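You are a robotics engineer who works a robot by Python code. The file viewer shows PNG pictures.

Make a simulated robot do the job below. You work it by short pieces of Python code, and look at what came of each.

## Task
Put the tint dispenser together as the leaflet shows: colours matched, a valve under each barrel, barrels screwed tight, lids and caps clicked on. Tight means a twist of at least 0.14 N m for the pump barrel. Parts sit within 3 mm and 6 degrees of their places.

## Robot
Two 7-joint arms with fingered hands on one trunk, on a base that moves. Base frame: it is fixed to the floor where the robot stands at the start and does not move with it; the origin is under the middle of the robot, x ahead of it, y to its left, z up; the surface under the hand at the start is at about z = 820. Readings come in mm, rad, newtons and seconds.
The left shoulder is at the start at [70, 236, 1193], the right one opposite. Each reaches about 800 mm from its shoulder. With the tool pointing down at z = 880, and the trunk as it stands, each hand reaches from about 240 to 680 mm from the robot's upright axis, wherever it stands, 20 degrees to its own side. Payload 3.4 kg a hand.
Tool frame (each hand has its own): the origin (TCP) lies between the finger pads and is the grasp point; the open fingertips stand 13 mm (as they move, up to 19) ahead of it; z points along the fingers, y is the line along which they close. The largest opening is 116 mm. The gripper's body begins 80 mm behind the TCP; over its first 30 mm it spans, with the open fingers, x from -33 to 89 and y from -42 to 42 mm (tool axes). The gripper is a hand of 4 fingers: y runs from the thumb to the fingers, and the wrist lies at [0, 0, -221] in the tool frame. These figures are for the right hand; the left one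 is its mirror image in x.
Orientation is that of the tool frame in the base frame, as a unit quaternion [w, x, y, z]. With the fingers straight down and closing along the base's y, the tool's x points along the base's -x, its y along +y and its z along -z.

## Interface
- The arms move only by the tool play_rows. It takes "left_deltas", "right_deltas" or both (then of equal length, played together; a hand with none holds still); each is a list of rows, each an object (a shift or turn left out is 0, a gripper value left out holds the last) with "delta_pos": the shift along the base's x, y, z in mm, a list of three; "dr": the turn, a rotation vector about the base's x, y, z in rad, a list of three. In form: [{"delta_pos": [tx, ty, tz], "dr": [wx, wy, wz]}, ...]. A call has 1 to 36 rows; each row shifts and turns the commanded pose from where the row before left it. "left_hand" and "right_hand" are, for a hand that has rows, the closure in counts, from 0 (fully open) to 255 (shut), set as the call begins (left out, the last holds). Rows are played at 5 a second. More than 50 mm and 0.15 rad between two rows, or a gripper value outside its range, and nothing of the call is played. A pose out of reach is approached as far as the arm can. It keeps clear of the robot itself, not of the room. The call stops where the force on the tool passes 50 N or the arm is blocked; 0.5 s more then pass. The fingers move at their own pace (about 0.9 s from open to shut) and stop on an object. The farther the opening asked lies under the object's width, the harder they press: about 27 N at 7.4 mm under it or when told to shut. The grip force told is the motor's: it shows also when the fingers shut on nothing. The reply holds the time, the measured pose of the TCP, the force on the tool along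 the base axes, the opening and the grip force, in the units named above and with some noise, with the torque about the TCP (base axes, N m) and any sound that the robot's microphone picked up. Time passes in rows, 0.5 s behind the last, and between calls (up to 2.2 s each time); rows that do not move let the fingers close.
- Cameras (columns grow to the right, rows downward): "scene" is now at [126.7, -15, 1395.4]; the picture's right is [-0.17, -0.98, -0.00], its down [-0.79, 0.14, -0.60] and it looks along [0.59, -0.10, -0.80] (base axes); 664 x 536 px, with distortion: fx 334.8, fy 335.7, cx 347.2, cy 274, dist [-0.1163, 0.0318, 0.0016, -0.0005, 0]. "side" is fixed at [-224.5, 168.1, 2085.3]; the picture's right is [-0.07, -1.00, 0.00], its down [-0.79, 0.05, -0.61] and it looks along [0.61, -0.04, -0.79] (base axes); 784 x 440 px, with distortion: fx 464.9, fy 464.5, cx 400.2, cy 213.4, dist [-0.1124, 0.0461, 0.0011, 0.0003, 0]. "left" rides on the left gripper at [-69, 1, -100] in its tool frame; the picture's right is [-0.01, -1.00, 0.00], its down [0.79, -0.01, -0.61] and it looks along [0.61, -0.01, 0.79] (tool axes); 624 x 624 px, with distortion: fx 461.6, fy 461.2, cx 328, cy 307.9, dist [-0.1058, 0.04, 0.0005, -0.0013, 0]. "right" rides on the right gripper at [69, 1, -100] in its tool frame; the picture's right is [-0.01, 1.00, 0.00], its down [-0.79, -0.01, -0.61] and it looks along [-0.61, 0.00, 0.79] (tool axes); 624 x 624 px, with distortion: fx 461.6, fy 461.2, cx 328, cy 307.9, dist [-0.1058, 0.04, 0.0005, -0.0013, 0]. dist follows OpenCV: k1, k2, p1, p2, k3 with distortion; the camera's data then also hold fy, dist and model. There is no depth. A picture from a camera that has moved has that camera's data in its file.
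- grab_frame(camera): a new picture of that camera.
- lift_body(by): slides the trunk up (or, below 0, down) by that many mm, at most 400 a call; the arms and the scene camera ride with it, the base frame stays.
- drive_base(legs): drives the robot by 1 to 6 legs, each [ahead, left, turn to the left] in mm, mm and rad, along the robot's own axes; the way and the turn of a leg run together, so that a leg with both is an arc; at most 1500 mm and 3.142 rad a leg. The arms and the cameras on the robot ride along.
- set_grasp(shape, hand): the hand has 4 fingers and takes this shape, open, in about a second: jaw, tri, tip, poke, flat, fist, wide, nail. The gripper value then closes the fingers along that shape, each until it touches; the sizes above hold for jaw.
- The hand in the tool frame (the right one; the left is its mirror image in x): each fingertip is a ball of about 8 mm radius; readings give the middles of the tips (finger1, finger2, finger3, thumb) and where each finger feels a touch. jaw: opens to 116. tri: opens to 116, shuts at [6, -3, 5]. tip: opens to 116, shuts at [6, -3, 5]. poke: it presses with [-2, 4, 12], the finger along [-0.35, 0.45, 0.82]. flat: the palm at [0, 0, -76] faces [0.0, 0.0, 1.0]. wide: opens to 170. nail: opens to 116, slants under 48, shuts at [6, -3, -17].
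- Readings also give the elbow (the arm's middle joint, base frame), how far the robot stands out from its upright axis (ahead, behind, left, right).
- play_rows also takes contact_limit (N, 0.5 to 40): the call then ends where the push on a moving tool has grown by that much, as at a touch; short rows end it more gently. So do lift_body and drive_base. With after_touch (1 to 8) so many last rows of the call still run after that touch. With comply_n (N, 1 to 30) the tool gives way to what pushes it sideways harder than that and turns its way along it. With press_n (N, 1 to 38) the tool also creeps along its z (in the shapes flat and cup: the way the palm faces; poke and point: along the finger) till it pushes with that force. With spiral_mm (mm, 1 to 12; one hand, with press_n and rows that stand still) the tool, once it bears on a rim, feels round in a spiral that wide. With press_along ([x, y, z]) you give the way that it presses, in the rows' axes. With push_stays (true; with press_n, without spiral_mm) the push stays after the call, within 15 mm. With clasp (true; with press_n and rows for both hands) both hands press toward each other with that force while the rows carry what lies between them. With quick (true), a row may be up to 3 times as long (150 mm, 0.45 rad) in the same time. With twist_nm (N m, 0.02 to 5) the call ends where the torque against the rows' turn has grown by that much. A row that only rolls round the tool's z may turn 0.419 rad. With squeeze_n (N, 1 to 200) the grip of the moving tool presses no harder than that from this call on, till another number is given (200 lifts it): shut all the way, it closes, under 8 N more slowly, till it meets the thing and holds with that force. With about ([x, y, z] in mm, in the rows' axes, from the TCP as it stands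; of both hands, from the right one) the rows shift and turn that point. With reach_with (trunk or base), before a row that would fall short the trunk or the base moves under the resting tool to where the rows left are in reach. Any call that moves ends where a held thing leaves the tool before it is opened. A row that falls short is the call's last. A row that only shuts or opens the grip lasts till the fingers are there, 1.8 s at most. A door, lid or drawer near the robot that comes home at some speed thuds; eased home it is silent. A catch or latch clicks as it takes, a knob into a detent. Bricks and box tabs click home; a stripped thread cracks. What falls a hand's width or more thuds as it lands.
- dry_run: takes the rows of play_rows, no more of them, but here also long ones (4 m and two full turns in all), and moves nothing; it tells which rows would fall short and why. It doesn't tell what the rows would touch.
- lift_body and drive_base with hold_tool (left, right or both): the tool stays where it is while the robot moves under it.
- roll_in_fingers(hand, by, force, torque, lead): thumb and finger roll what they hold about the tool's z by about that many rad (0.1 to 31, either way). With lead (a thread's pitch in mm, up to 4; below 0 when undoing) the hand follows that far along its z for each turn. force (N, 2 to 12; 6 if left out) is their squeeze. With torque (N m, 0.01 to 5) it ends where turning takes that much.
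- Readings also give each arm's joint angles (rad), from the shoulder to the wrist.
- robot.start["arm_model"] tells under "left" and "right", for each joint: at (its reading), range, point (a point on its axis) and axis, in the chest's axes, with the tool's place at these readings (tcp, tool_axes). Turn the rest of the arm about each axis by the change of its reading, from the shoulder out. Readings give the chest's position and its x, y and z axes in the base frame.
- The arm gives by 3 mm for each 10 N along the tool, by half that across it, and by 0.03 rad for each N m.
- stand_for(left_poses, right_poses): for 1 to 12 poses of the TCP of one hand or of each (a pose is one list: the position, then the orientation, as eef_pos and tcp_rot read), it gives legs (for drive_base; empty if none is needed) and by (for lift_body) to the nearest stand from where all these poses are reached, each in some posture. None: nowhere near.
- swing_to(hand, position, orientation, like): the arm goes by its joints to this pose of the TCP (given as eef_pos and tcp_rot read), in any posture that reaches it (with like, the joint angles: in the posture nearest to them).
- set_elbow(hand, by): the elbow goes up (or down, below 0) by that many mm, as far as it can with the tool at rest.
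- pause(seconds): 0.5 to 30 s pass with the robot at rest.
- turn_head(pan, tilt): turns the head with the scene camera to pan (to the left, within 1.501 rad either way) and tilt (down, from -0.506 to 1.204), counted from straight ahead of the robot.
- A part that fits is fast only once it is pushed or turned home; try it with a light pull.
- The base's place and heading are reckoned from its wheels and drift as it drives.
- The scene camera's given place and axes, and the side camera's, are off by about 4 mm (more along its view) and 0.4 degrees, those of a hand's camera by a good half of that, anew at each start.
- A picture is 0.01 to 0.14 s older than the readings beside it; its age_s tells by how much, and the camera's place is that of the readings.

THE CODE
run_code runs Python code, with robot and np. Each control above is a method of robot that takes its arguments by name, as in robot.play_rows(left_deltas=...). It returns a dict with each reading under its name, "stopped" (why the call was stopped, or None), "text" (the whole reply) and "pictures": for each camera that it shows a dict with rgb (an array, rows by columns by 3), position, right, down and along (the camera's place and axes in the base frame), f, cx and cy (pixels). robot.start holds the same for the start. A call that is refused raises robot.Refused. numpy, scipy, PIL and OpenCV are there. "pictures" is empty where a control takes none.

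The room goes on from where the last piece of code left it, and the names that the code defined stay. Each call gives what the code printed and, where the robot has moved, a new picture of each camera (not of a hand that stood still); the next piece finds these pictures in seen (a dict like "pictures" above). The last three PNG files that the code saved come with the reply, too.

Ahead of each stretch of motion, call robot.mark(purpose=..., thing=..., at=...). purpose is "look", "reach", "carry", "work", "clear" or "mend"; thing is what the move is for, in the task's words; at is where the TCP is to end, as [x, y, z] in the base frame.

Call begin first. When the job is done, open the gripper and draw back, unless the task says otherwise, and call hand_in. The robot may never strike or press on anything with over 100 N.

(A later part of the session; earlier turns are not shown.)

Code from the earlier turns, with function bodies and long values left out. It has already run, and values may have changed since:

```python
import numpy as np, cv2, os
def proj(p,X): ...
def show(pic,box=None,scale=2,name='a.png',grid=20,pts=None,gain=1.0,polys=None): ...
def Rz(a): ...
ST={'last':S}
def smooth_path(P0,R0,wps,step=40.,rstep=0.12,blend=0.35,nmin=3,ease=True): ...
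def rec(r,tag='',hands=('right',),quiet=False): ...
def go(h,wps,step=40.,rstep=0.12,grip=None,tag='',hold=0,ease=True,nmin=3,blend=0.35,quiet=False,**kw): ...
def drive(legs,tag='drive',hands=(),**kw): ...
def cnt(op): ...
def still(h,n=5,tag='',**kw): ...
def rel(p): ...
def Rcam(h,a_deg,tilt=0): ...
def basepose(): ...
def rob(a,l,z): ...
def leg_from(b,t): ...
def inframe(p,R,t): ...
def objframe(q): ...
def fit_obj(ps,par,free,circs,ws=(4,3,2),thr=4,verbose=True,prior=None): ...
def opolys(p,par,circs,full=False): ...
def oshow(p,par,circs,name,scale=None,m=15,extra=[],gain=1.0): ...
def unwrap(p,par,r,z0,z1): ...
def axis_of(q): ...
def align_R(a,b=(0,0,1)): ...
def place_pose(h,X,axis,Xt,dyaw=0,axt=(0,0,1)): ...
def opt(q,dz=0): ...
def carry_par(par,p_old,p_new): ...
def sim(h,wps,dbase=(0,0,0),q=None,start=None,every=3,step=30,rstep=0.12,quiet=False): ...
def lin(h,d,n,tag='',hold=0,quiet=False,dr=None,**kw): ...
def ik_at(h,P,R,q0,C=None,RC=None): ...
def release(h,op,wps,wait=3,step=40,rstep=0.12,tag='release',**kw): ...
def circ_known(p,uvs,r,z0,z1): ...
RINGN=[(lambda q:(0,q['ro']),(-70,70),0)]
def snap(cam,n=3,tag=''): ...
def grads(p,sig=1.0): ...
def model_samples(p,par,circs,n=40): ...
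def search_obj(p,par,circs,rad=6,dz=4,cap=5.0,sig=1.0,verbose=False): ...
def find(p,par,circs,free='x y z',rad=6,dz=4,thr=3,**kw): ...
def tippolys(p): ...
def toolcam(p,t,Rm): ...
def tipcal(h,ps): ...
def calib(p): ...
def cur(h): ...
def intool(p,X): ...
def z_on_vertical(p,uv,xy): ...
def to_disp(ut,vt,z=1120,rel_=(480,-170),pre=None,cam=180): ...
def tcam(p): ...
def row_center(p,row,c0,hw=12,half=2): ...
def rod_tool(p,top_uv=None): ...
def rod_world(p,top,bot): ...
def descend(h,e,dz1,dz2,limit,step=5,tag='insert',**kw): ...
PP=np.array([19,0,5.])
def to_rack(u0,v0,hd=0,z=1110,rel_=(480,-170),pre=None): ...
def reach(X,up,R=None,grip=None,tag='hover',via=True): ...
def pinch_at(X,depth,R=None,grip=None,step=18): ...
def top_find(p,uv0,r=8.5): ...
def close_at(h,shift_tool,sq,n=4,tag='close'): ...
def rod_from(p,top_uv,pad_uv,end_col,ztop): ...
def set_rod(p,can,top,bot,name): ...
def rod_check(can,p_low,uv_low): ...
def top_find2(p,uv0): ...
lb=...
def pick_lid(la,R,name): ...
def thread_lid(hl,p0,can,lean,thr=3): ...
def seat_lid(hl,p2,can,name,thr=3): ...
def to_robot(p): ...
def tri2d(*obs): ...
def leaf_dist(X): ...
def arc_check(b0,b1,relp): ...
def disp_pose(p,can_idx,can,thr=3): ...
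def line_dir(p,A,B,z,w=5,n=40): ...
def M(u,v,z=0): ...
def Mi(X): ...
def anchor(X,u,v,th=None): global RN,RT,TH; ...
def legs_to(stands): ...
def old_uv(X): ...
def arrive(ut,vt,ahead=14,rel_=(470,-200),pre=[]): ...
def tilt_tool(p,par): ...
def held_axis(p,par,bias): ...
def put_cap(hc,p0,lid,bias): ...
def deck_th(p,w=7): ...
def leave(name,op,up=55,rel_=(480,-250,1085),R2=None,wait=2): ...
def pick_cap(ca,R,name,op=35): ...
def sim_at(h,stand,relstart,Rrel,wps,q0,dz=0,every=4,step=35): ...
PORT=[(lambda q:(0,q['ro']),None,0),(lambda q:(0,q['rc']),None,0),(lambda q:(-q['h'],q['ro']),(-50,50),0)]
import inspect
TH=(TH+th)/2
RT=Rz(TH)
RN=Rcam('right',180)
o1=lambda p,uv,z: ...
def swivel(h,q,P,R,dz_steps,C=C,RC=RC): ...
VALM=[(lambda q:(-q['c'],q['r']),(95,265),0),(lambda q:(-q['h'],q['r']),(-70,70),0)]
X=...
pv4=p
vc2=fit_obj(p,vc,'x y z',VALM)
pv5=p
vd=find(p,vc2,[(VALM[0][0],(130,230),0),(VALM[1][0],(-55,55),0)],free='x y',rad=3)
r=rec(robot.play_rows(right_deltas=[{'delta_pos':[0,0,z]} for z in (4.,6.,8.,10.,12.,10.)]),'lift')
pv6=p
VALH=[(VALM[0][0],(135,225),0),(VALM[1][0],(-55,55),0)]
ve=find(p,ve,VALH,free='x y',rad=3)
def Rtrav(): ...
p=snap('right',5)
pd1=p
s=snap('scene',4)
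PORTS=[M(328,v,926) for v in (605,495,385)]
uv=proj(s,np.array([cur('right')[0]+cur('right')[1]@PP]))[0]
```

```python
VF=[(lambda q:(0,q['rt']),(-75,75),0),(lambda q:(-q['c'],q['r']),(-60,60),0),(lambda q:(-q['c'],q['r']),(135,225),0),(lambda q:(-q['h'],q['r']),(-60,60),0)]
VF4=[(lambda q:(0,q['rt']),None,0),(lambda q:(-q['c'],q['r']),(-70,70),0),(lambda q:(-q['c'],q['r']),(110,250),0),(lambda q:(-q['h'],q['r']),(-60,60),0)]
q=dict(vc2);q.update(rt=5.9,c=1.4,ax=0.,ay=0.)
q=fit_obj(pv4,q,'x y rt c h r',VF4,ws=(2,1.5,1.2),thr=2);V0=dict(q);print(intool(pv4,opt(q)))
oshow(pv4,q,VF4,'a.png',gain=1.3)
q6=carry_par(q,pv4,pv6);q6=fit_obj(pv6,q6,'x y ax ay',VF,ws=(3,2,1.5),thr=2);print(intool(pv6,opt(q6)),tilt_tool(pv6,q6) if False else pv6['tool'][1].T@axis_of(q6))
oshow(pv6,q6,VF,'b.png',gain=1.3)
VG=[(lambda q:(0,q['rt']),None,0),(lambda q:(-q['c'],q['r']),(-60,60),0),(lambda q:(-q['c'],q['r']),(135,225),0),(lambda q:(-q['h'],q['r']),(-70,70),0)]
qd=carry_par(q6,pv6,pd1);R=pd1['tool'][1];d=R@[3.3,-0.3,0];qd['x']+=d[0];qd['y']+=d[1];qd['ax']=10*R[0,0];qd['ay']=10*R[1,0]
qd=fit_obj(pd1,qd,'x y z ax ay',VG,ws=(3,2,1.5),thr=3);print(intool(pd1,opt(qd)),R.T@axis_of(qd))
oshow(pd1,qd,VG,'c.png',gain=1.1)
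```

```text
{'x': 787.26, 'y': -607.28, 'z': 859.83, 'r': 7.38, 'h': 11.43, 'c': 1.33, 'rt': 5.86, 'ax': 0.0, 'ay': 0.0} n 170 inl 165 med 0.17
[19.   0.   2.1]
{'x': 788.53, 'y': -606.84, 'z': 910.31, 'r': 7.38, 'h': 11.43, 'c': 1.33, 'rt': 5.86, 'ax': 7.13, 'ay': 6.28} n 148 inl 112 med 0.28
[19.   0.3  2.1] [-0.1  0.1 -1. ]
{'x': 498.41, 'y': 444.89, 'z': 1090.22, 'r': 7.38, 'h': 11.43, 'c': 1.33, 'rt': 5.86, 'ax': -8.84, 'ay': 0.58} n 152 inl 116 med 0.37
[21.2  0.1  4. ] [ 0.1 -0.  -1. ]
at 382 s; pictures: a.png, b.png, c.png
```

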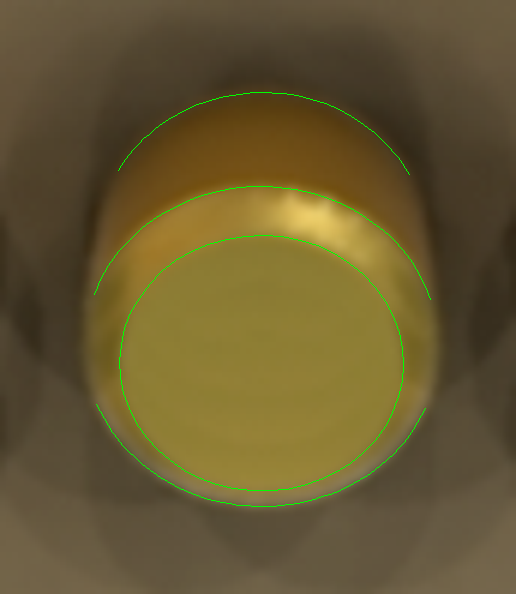

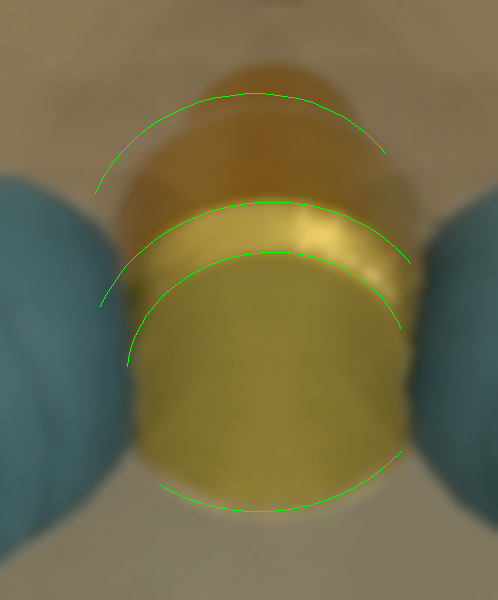

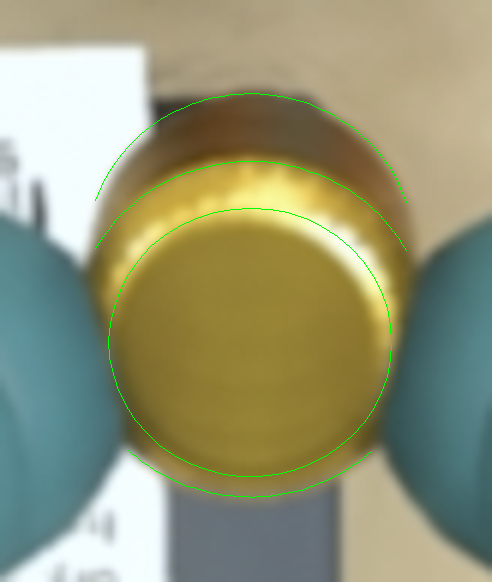

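```python
p=pd1
th=deck_th(p)
X=o1(p,(262,20),1008.5);print(Mi(X))
LB=[(lambda q:(0,q['r']),(100,260),0)]
lb=find(p,dict(x=X[0],y=X[1],z=1008.7,r=29.3),LB,free='x y',rad=8);print(Mi(opt(lb)))
X=opt(lb)+RT@[0,110,0]
lo_=find(p,dict(x=X[0],y=X[1],z=1008.7,r=29.3),LB,free='x y',rad=5);print(Mi(opt(lo_)))
show(p,(0,0,624,130),2.5,'a.png',grid=0,polys=opolys(p,lb,LB)+opolys(p,lo_,LB))
print(RINGN,PORT)
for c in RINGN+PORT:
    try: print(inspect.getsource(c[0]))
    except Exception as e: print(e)
```

```text
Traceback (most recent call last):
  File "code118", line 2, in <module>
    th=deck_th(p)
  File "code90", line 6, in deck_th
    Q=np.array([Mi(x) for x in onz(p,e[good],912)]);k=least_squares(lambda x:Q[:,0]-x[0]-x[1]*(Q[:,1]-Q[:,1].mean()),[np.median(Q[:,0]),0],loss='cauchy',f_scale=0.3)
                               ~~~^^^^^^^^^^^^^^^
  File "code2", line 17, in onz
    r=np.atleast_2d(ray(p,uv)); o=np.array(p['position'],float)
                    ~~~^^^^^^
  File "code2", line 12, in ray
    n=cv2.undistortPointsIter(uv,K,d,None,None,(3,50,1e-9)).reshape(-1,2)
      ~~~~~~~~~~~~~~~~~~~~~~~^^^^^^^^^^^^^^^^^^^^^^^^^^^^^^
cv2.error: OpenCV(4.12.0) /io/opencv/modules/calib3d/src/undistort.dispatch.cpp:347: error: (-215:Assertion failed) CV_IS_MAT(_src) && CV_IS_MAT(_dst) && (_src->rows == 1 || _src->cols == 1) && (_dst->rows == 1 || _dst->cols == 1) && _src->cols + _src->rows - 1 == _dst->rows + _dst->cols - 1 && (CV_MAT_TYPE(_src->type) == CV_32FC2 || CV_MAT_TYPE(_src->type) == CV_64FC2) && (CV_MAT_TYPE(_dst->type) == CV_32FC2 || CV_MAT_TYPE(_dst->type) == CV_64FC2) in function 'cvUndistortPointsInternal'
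at 382 s; pictures: none, as the robot has not moved
```

```python
X=o1(p,(262,20),1008.5);print(Mi(X))
LB=[(lambda q:(0,q['r']),(100,260),0)]
lb=find(p,dict(x=X[0],y=X[1],z=1008.7,r=29.3),LB,free='x y',rad=8);print(Mi(opt(lb)))
X=opt(lb)+RT@[0,110,0]
lo_=find(p,dict(x=X[0],y=X[1],z=1008.7,r=29.3),LB,free='x y',rad=5);print(Mi(opt(lo_)))
anchor(opt(lb),411,495)
th=deck_th(p)
show(p,(0,0,624,130),2.5,'a.png',grid=0,polys=opolys(p,lb,LB)+opolys(p,lo_,LB))
qq=dict(ro=10.65,rc=5.75,h=13,r=1,rn=2)
for c in PORT: print(c[0](qq),c[1])
print(RINGN)
```

```text
[ 404.8  497.1 1008.5]
{'x': 460.2, 'y': 425.57, 'z': 1008.7, 'r': 29.3} n 37 inl 37 med 0.08
[ 404.6  496.2 1008.7]
{'x': 472.22, 'y': 534.32, 'z': 1008.7, 'r': 29.3} n 19 inl 19 med 0.06
[ 404.2  605.6 1008.7]
anchor shift [-6.4  1.2  0. ] TH -0.1146
deck edge u 455.2 dth deg 0.33 n 74 span 271
(0, 10.65) None
(0, 5.75) None
(-13, 10.65) (-50, 50)
[(<function <lambda> at 0x7f1bb6a93600>, (-70, 70), 0)]
at 382 s; pictures: a.png
```

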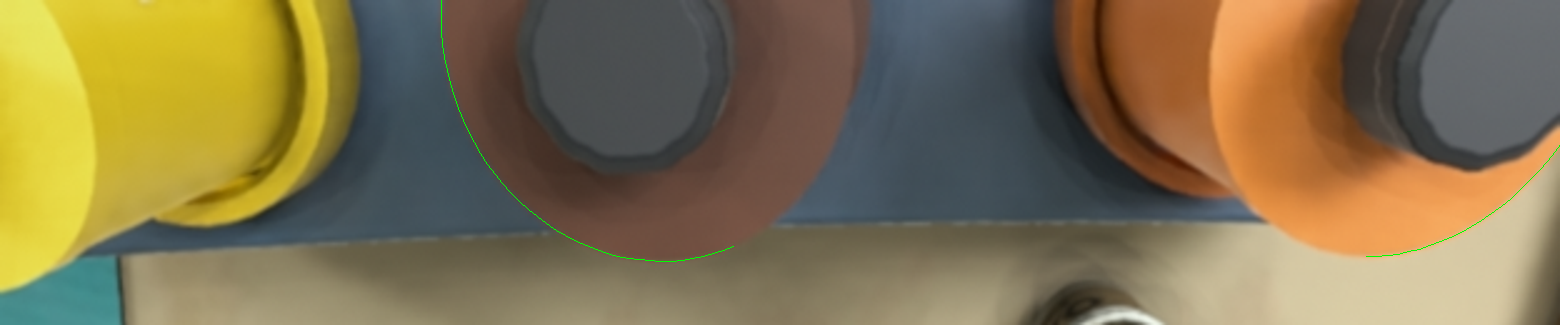

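```python
anchor(opt(lb),411,495,th)
robot.mark(purpose='carry',thing='valve 1',at=[float(x) for x in M(347,605,941)])
wps=[(M(345,595,1085),RN),(M(343,605,1020),RN),(M(346.5,605,973),RN)]
P0,R0=cur('right');print([Mi(x[0]).tolist() for x in smooth_path(P0,R0,wps,32,0.12)])
o=sim('right',wps,quiet=True);print(np.round(o[-1][0],2),o[-1][2])
go('right',wps,step=32,tag='over port')
p=snap('right',6);pd2=p
qe=carry_par(qd,pd1,p);qe=fit_obj(p,qe,'x y z ax ay',VG,ws=(3,2,1.5),thr=3);print(intool(p,opt(qe)),np.round(p['tool'][1].T@axis_of(qe),3))
X=M(328,605,926);po=find(p,dict(x=X[0],y=X[1],z=926.,ro=10.65,rc=5.75),PORT,free='x y',rad=5);print(Mi(opt(po)),intool(p,opt(po)))
show(p,(250,90,410,260),6,'a.png',grid=20,polys=opolys(p,qe,VG)+opolys(p,po,PORT))
```

```text
anchor shift [ 2.8 -2.4  0. ] TH -0.1089
[[459.9412338128149, 523.0209913570867, 1093.652399059632], [443.7524045519895, 533.1588317354251, 1092.4337570942862], [419.4691606607514, 548.3655923029328, 1090.6057941462675], [395.18591676951326, 563.5723528704405, 1088.777831198249], [370.90267287827504, 578.7791134379481, 1086.9498682502303], [351.4745232923409, 591.7371064976735, 1079.6188189680158], [344.18549190481525, 599.0725404759226, 1058.5284869065015], [343.5853253585548, 603.040297013743, 1030.141188330307], [344.4512322043206, 604.8790232473107, 1001.6232825702521], [345.7893087661422, 604.9999999999999, 982.5435679975177], [346.4999999999999, 604.9999999999998, 972.9999999999998]]
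[ 1.3  1.3 -1.3  2.  -1.6  1.6  2.3] 0.0003408673540232195
[over port] t=385.1 stopped=None base=[29.5, 905.6, -0.132] chestz=1194.6
  right: pos=[407.6, 543.2, 972.9] z=[-0.002, -0.002, -1.0] yawT=180.2 F=[-0.4, 0.6, 0.3] T=[-0.04, -0.04, -0.02] open=6.7 grip=3.6 q=[1.351, 1.295, -1.321, 2.028, -1.611, 1.634, 2.276] elb=[139.1, 396.9, 1177.2]
   * right_touch: [[20.6, 7.0, 4.3], -, -, [20.0, -7.6, 4.8]]
   * right joints allow a turn about the tool's z of: [0.698, -5.236]
{'x': 386.5, 'y': 544.05, 'z': 969.53, 'r': 7.38, 'h': 11.43, 'c': 1.33, 'rt': 5.86, 'ax': -10.27, 'ay': -0.53} n 163 inl 116 med 0.3
[21.3 -0.6  3.8] [ 0.1 -0.  -1. ]
Traceback (most recent call last):
  File "code35", line 29, in find
    return fit_obj(p,search_obj(p,par,circs,rad,dz if 'z' in free.split() else 0),free,circs,ws=(3,2,1.5),thr=thr,**kw)
                     ~~~~~~~~~~^^^^^^^^^^^^^^^^^^^^^^^^^^^^^^^^^^^^^^^^^^^^^^^^^^
  File "code35", line 14, in search_obj
    X,nr=model_samples(p,par,circs);gx,gy=grads(p,sig);c=opt(par);v=c-np.array(p['position']);dist=np.linalg.norm(v)
         ~~~~~~~~~~~~~^^^^^^^^^^^^^
  File "code35", line 10, in model_samples
    dz,r=fn(par);a=a0+np.radians(np.linspace(*(arc or (0,360)),n if arc is None else max(8,int(n*(arc[1]-arc[0])/300)),endpoint=False))
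         ~~^^^^^
  File "code98", line 10, in <lambda>
    PORT=[(lambda q:(0,q['ro']),None,0),(lambda q:(0,q['rc']),None,0),(lambda q:(-q['h'],q['ro']),(-50,50),0)]
                                                                                  ~^^^^^
KeyError: 'h'
at 385 s; pictures: scene, right, side
```

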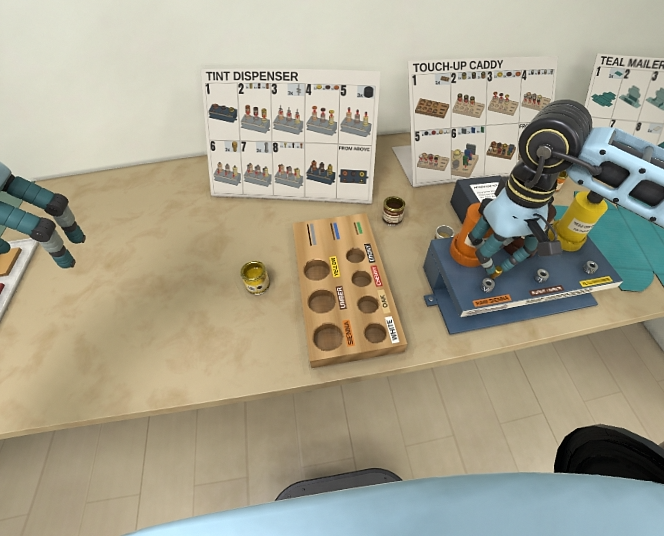

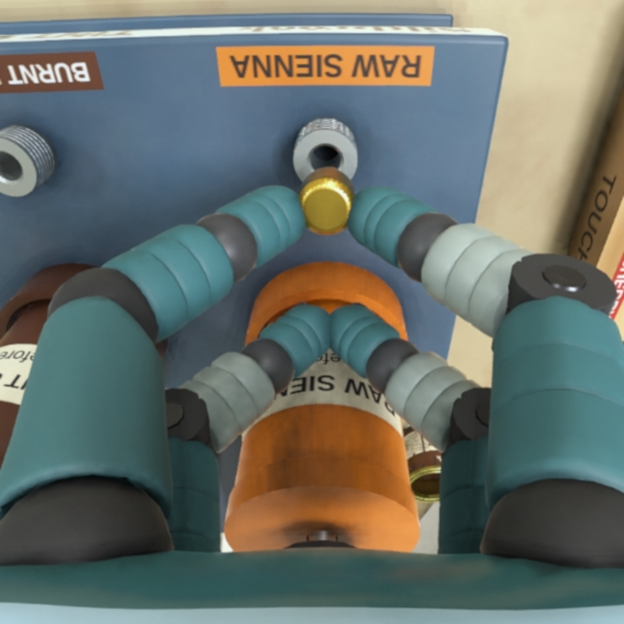

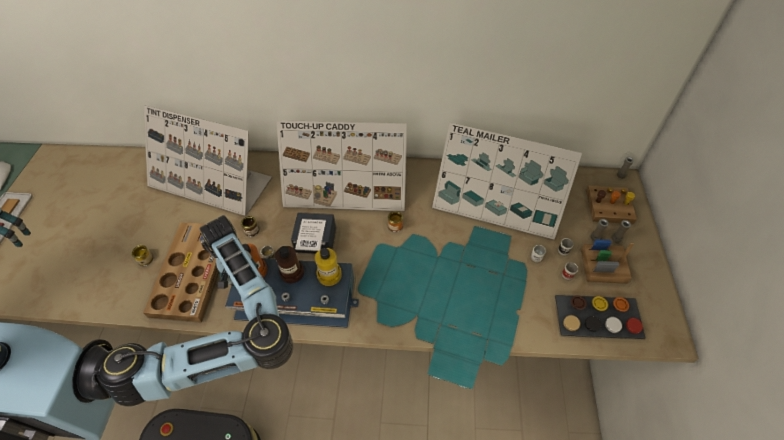

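```python
PORTH=[(lambda q:(0,q['ro']),(-125,125),0),(lambda q:(0,q['rc']),(-110,110),0),(lambda q:(-q['h'],q['ro']),(-50,50),0)]
X=M(328,605,926);po=find(p,dict(x=X[0],y=X[1],z=926.,ro=10.65,rc=5.75,h=13.),PORTH,free='x y',rad=5);print(Mi(opt(po)),intool(p,opt(po)))
po2=fit_obj(p,po,'x y z rc',PORTH);print(Mi(opt(po2)),intool(p,opt(po2)))
X=M(328,495,926);pb=find(p,dict(x=X[0],y=X[1],z=926.,ro=10.65,rc=5.75,h=13.),PORT,free='x y',rad=5);print(Mi(opt(pb)))
X=M(411,605,929);RG=[(lambda q:(0,q['r']),(-55,55),0)]
show(p,(250,100,410,310),5,'a.png',grid=20,polys=opolys(p,qe,VG)+opolys(p,po,PORTH))
show(p,(280,130,380,250),9,'b.png',grid=10)
print([Mi(o1(p,(326,262),z)) for z in (912,920,929)])
```

```text
{'x': 389.75, 'y': 543.07, 'z': 926.0, 'ro': 10.65, 'rc': 5.75, 'h': 13.0} n 130 inl 103 med 0.45
[328.2 604.1 926. ] [17.9 -1.1 47.3]
{'x': 389.99, 'y': 543.06, 'z': 925.5, 'ro': 10.65, 'rc': 5.99, 'h': 13.0} n 129 inl 118 med 0.22
[328.4 604.2 925.5] [17.7 -1.1 47.8]
{'x': 377.57, 'y': 433.66, 'z': 926.0, 'ro': 10.65, 'rc': 5.75, 'h': 13.0} n 89 inl 85 med 0.1
[328.  494.1 926. ]
[array([376. , 604.1, 912. ]), array([371. , 604.2, 920. ]), array([365.4, 604.3, 929. ])]
at 385 s; pictures: a.png, b.png
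```

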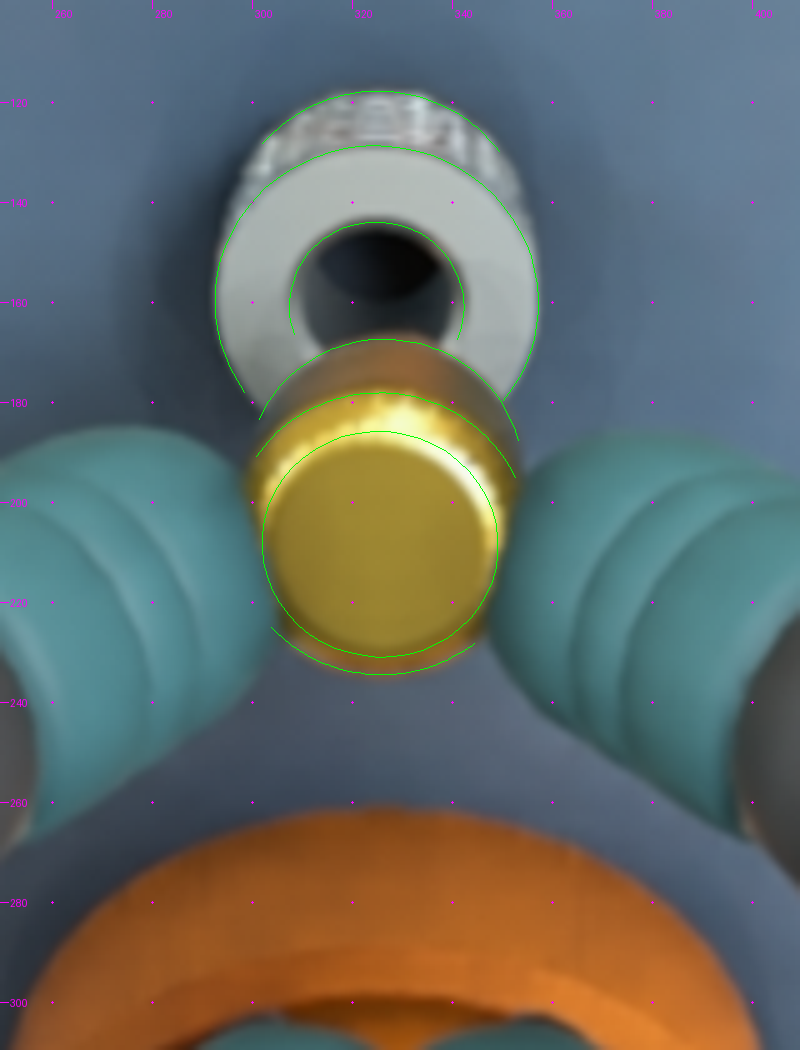

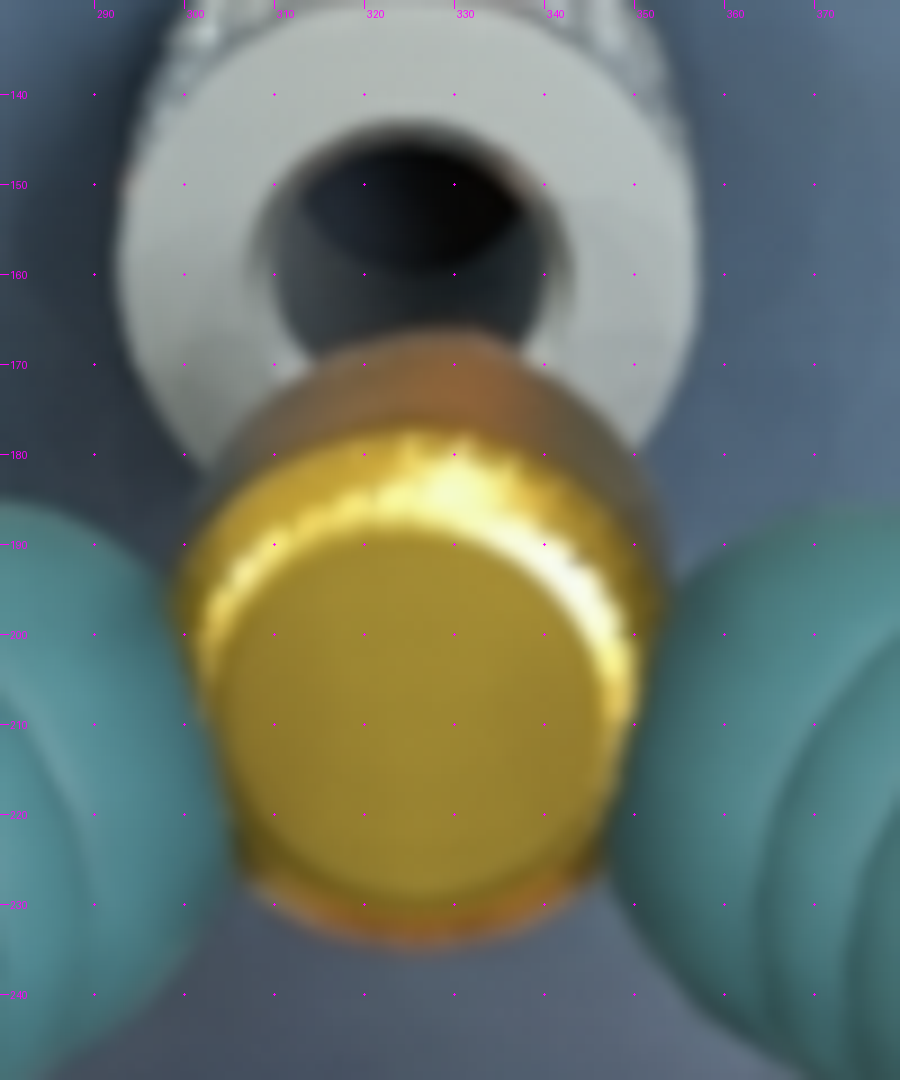

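```python
R=cur('right')[1]
def trows(R,L): return [{'delta_pos':[float(x) for x in (R@np.array([a,b,0.])*[1,1,0]-[0,0,c])]} for a,b,c in L]
rows=trows(R,[(-0.8,-0.7,8),(-0.7,-0.6,7),(0,0,3),(0,0,2.5),(0,0,2),(-0.4,0.15,2),(-0.5,0.15,2),(-0.5,0.15,2),(-0.3,0.1,2)])
r=rec(robot.play_rows(right_deltas=rows,contact_limit=2),'insert')
p=snap('right',6);pd3=p
qf=carry_par(qe,pd2,p);qf=fit_obj(p,qf,'x y z ax ay',VG,ws=(3,2,1.5),thr=3);print(intool(p,opt(qf)),np.round(p['tool'][1].T@axis_of(qf),3),Mi(opt(qf)))
print('port in tool',intool(p,opt(po2)))
show(p,(250,130,410,340),5,'a.png',grid=20,polys=opolys(p,po2,PORTH))
```

```text
[insert] t=387.5 stopped=None base=[29.5, 905.6, -0.132] chestz=1197.6
  right: pos=[410.1, 539.9, 943.5] z=[-0.004, -0.002, -1.0] yawT=180.2 F=[-0.2, -0.4, 0.4] T=[-0.04, -0.02, 0.03] open=7.6 grip=3.1 q=[1.293, 1.288, -1.363, 2.011, -1.669, 1.553, 2.267] elb=[139.1, 399.4, 1172.8]
   * right_touch: [[20.3, 6.9, 3.8], -, -, [20.3, -7.3, 5.9]]
   * right joints allow a turn about the tool's z of: [0.698, -5.236]
{'x': 388.29, 'y': 542.6, 'z': 940.51, 'r': 7.38, 'h': 11.43, 'c': 1.33, 'rt': 5.86, 'ax': -9.39, 'ay': 0.08} n 149 inl 119 med 0.12
[21.6 -0.4  3.1] [ 0.1 -0.  -1. ] [326.8 603.5 940.5]
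port in tool [19.9  0.3 18.1]
at 388 s; pictures: scene, right, side, a.png
```

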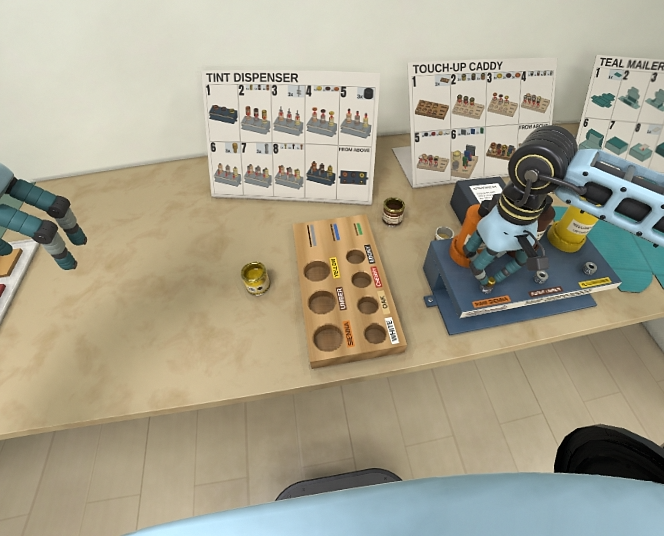

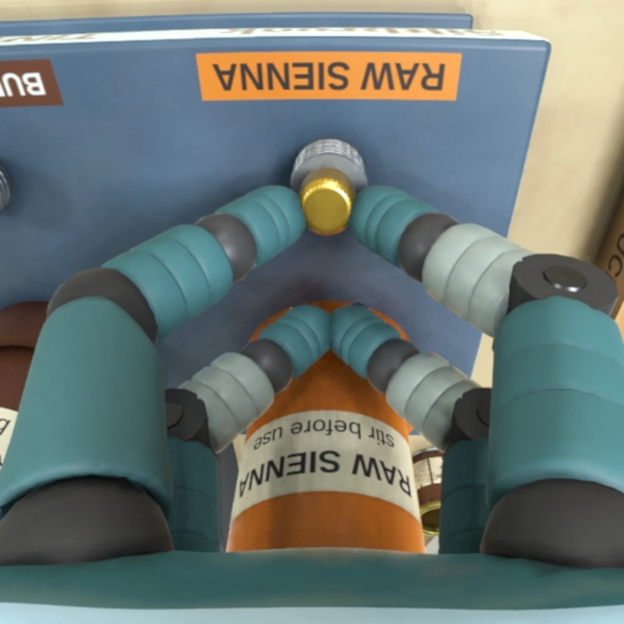

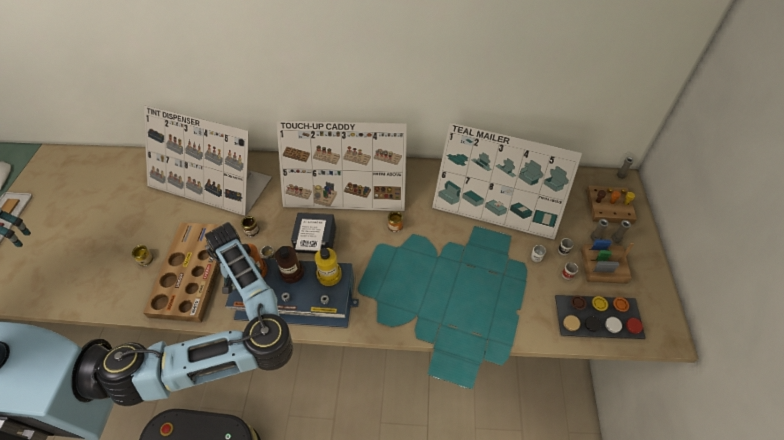

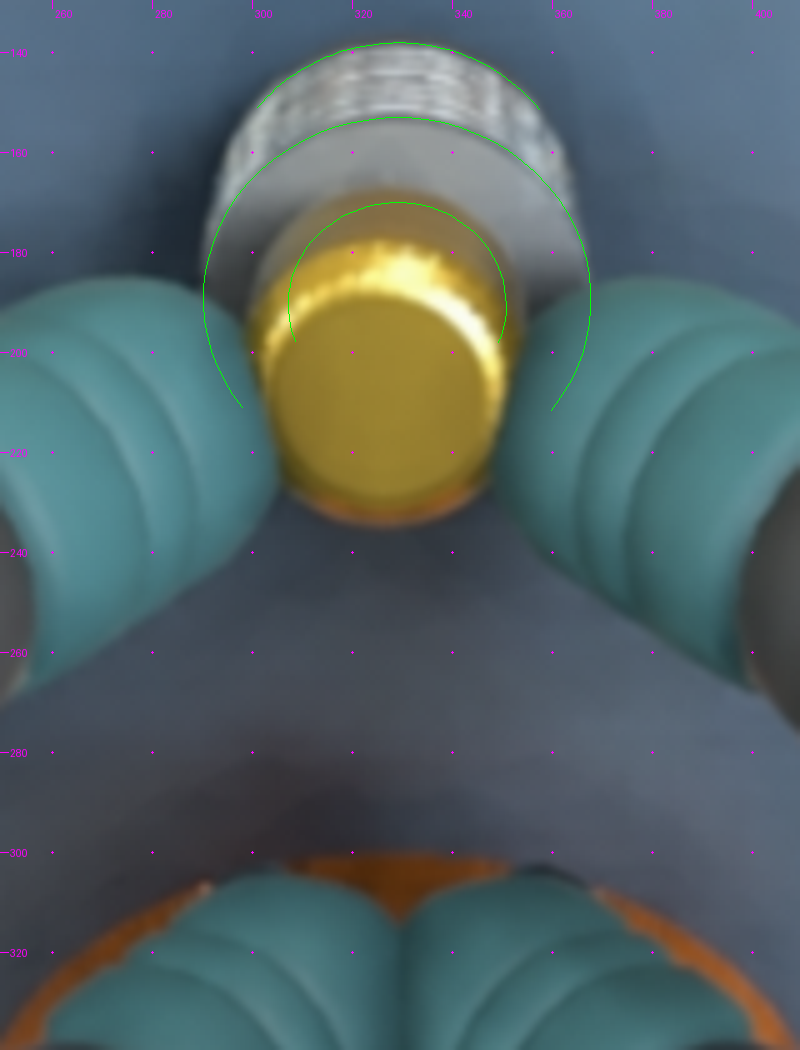

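```python
R=cur('right')[1]
r=rec(robot.play_rows(right_deltas=trows(R,[(-0.4,0.2,1.5),(-0.3,0.2,1.3)]),contact_limit=2),'seat')
P,R=cur('right')
robot.mark(purpose='clear',thing='valve 1',at=[float(x) for x in P+RT@[-4,0,38]])
release('right',28,[(P+RT@[-1,0,15],R),(P+RT@[-4,0,38],R)],wait=3,step=18)
p=snap('right',6);pd4=p
q=dict(V0);X=opt(po2)+[0,0,11.4];q.update(x=X[0],y=X[1],z=X[2])
q=find(p,q,VF4,free='x y z',rad=2,dz=2);pq=fit_obj(p,po2,'x y z',[PORTH[0],PORTH[2]]);print(Mi(opt(q)),Mi(opt(pq)))
show(p,(260,90,400,230),6,'a.png',grid=0,polys=opolys(p,q,VF4))
s=snap('scene',4);show(s,(450,240,620,320),7,'b.png',grid=0)
```

```text
[seat] t=388.3 stopped=None base=[29.5, 905.6, -0.132] chestz=1197.6
  right: pos=[411.4, 542.8, 940.0] z=[-0.004, -0.002, -1.0] yawT=180.2 F=[-1.2, 0.9, 0.1] T=[0.0, 0.02, 0.02] open=7.6 grip=3.5 q=[1.288, 1.283, -1.365, 2.005, -1.674, 1.548, 2.269] elb=[141.6, 399.5, 1173.1]
   * right_touch: [[20.6, 6.5, 3.6], -, -, [20.2, -6.8, 5.0]]
   * right joints allow a turn about the tool's z of: [0.698, -5.236]
[release] t=391.1 stopped=None base=[29.5, 905.6, -0.132] chestz=1197.6
  right: pos=[406.8, 542.6, 977.9] z=[-0.002, -0.002, -1.0] yawT=180.2 F=[-0.3, 0.4, -0.6] T=[-0.01, 0.0, 0.01] open=28.6 grip=0.0 q=[1.344, 1.295, -1.307, 2.03, -1.609, 1.641, 2.276] elb=[141.9, 397.5, 1179.1]
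   * right joints allow a turn about the tool's z of: [0.698, -5.236]
{'x': 389.99, 'y': 544.07, 'z': 937.06, 'r': 7.38, 'h': 11.43, 'c': 1.33, 'rt': 5.86, 'ax': 0.0, 'ay': 0.0} n 157 inl 123 med 0.12
{'x': 389.95, 'y': 543.57, 'z': 925.5, 'ro': 10.65, 'rc': 5.99, 'h': 13.0} n 89 inl 62 med 0.16
[328.3 605.2 937.1] [328.4 604.7 925.5]
at 391 s; pictures: scene, right, side, a.png, b.png
```

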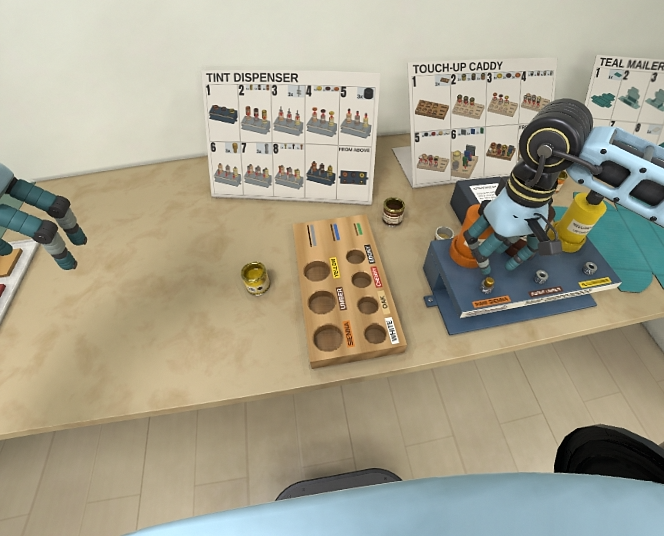

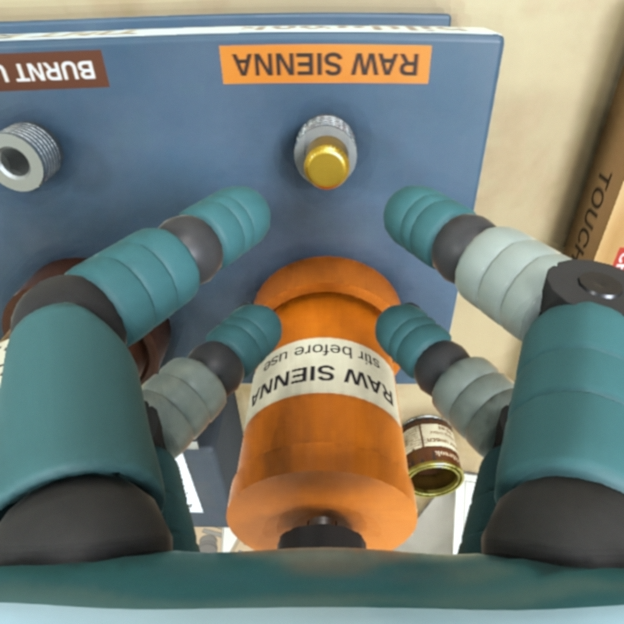

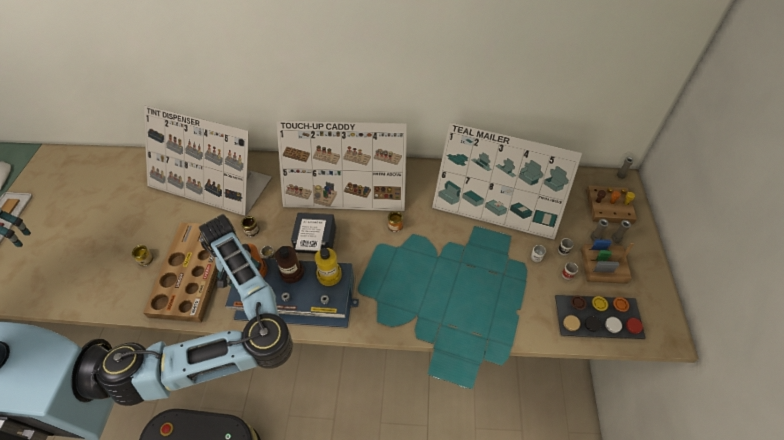

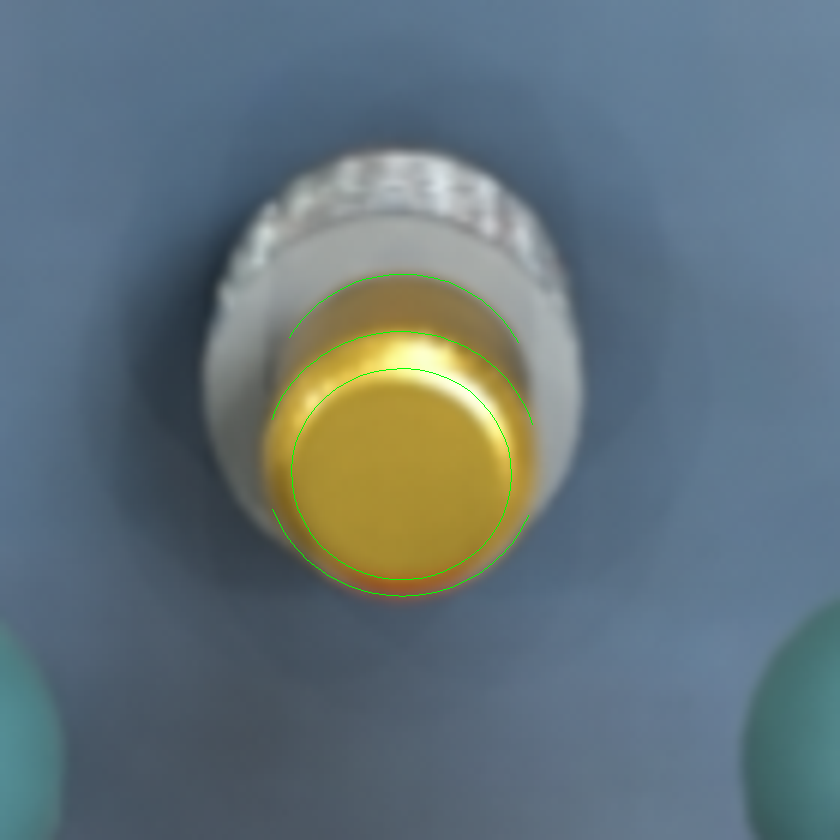

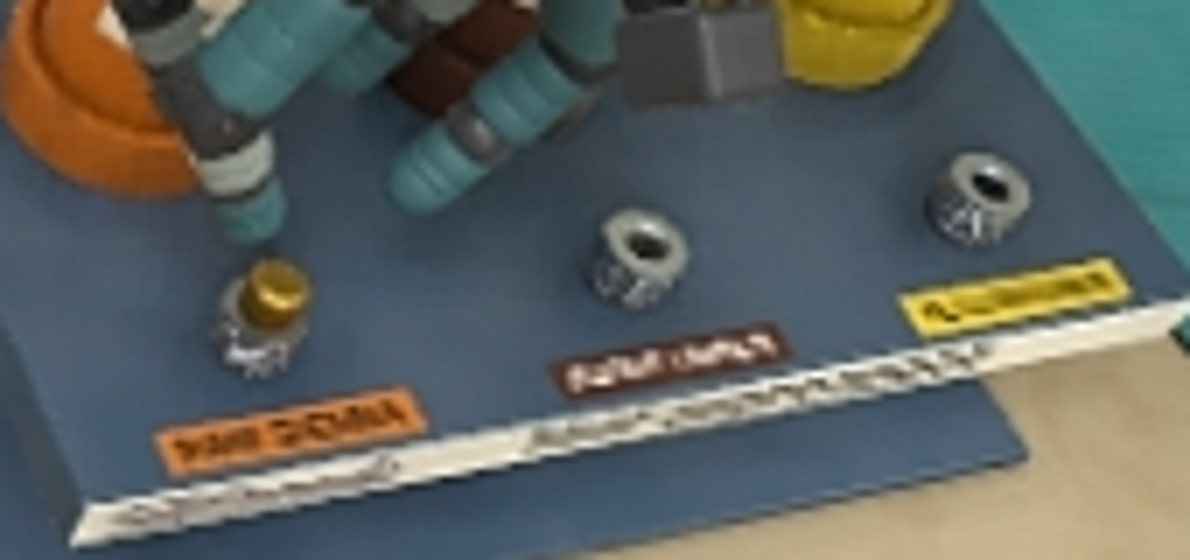

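```python
anchor(opt(pq),328,605)
def path_check(stands,rel,b0=None):
    b=basepose() if b0 is None else b0;m=1e9;vmin=0
    for u,v,hd in stands:
        t=np.r_[M(u,v)[:2],TH+hd];leg=leg_from(b,t)
        for f in np.linspace(0,1,25):
            th=leg[2]*f;V=np.eye(2) if abs(th)<1e-6 else np.array([[np.sin(th),-(1-np.cos(th))],[1-np.cos(th),np.sin(th)]])/th
            B=b[:2]+Rz(b[2])[:2,:2]@V@np.array(leg[:2])*f;Rb=Rz(b[2]+th)
            for o_ in ([0,0,-15],[19,55,35],[-19,55,35],[-89,30,85],[0,-65,35]):
                H=Mi(np.r_[B,0]+Rb@(np.array(rel,float)+o_))
                a=np.array([620,-303,864.]);c=np.array([782,-346,1096.]);w=np.array([40,330,0.])
                s_,t_=np.meshgrid(np.linspace(0,1,30),np.linspace(0,1,30));Q=a+(c-a)*s_[...,None]+w*t_[...,None]
                m=min(m,np.linalg.norm(Q.reshape(-1,3)-H,axis=1).min());vmin=min(vmin,H[1])
        b=t
    print('leaflet clearance',round(m),'vmin',round(vmin),'hand end',Mi(np.r_[b[:2],0]+Rz(b[2])@np.array(rel,float)))
path_check([(90,-130,0.03),(240,-235,0.35)],(540,-400,1095))
path_check([(90,-115,0.06),(222,-218,0.3)],(535,-440,1095))
q0=[1.611, 0.93, -1.22, 1.19, -1.693, 1.934, 1.81]
o=sim_at('right',(222,-218,0.3),(535,-440,1095),RN,[(M(866,-541,905),RN),(M(866,-541,861),RN)],q0,every=2)
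o=sim_at('right',(230,-222,0.3),(535,-440,1095),RN,[(M(866,-591,905),RN),(M(866,-591,861),RN)],q0,every=2)
```

```text
anchor shift [ 0.4 -0.3  0. ] TH -0.1089
leaflet clearance 69 vmin -579 hand end [ 884.4 -425.6 1095. ]
leaflet clearance 103 vmin -587 hand end [ 863.1 -480.2 1095. ]
[ 863.3 -483.8 1084. ] [1.59, 0.98, -1.23, 1.12, -1.72, 1.9, 1.7] elbow [ 587.7 -574.5 1212.1] 0.0
[ 864.1 -501.4 1028.7] [1.48, 1.05, -1.25, 1.16, -1.71, 1.77, 1.77] elbow [ 577.8 -588.9 1192.8] 0.0
[ 865.1 -522.6  962.5] [1.35, 1.08, -1.27, 1.14, -1.7, 1.62, 1.82] elbow [ 569.8 -597.3 1173.3] 0.0
[ 865.9 -539.9  895.6] [1.23, 1.07, -1.3, 1.06, -1.69, 1.46, 1.84] elbow [ 568.4 -595.1 1153.4] 0.0
[ 866. -541.  861.] [1.17, 1.03, -1.32, 1.0, -1.69, 1.39, 1.83] elbow [ 570.8 -588.5 1141.5] 0.0
[ 870.9 -489.6 1085.5] [1.59, 0.98, -1.23, 1.12, -1.72, 1.9, 1.7] elbow [ 595.2 -579.1 1212.6] 0.0
[ 869.6 -516.3 1037.9] [1.49, 1.07, -1.24, 1.16, -1.71, 1.79, 1.73] elbow [ 582.6 -597.2 1196. ] 0.0
[ 868.  -548.4  980.8] [1.38, 1.13, -1.27, 1.15, -1.7, 1.66, 1.75] elbow [ 570.5 -610.6 1180. ] 0.0
[ 866.5 -580.2  923.7] [1.27, 1.15, -1.29, 1.07, -1.68, 1.51, 1.75] elbow [ 564.4 -615.2 1165.2] 0.0
[ 866.  -591.   871.9] [1.17, 1.11, -1.31, 0.98, -1.66, 1.39, 1.73] elbow [ 566.9 -608.9 1149.1] 0.0
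[ 866. -591.  861.] [1.16, 1.1, -1.32, 0.96, -1.65, 1.37, 1.72] elbow [ 568.2 -606.4 1145.3] 0.0
at 391 s; pictures: none, as the robot has not moved
```

```python
TRAV=(535,-440,1095)
ST['thing']='valve 2'
robot.mark(purpose='reach',thing='valve 2',at=[float(x) for x in M(866,-541,862)])
go('right',[(M(341,603,1088),RN),(rob(*TRAV),Rtrav())],step=40,tag='travel')
drive(legs_to([(90,-115,0.06),(222,-218,0.3)]),hands=('right',))
p=snap('right',5);pw1=p
print(Mi(cur('right')[0]))
show(p,(0,0,624,300),2.2,'a.png',grid=20,pts=proj(p,np.array([M(847,v,860) for v in(-492,-542,-592)]+[M(958,-622,905)])))
```

```text
[travel] t=393.6 stopped=None base=[29.5, 905.6, -0.132] chestz=1194.9
  right: pos=[501.9, 398.9, 1094.7] z=[0.006, 0.004, -1.0] yawT=178.6 F=[0.0, 0.2, 0.1] T=[-0.04, 0.03, -0.02] open=28.6 grip=0.0 q=[1.642, 1.009, -1.26, 1.152, -1.688, 1.918, 1.705] elb=[209.7, 426.9, 1215.6]
   * right joints allow a turn about the tool's z of: [1.222, -4.712]
[drive] t=401.3 stopped=None base=[210.4, -289.4, 0.208] chestz=1194.5
  right: pos=[819.7, -610.3, 1093.4] z=[0.004, 0.002, -1.0] yawT=-161.9 F=[-0.2, 0.3, -0.3] T=[0.01, -0.01, 0.03] open=28.6 grip=0.1 q=[1.642, 1.009, -1.262, 1.154, -1.691, 1.916, 1.707] elb=[533.1, -677.9, 1212.3]
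[ 879.8 -495.2 1093.9]
at 401 s; pictures: scene, right, left, side, a.png
```

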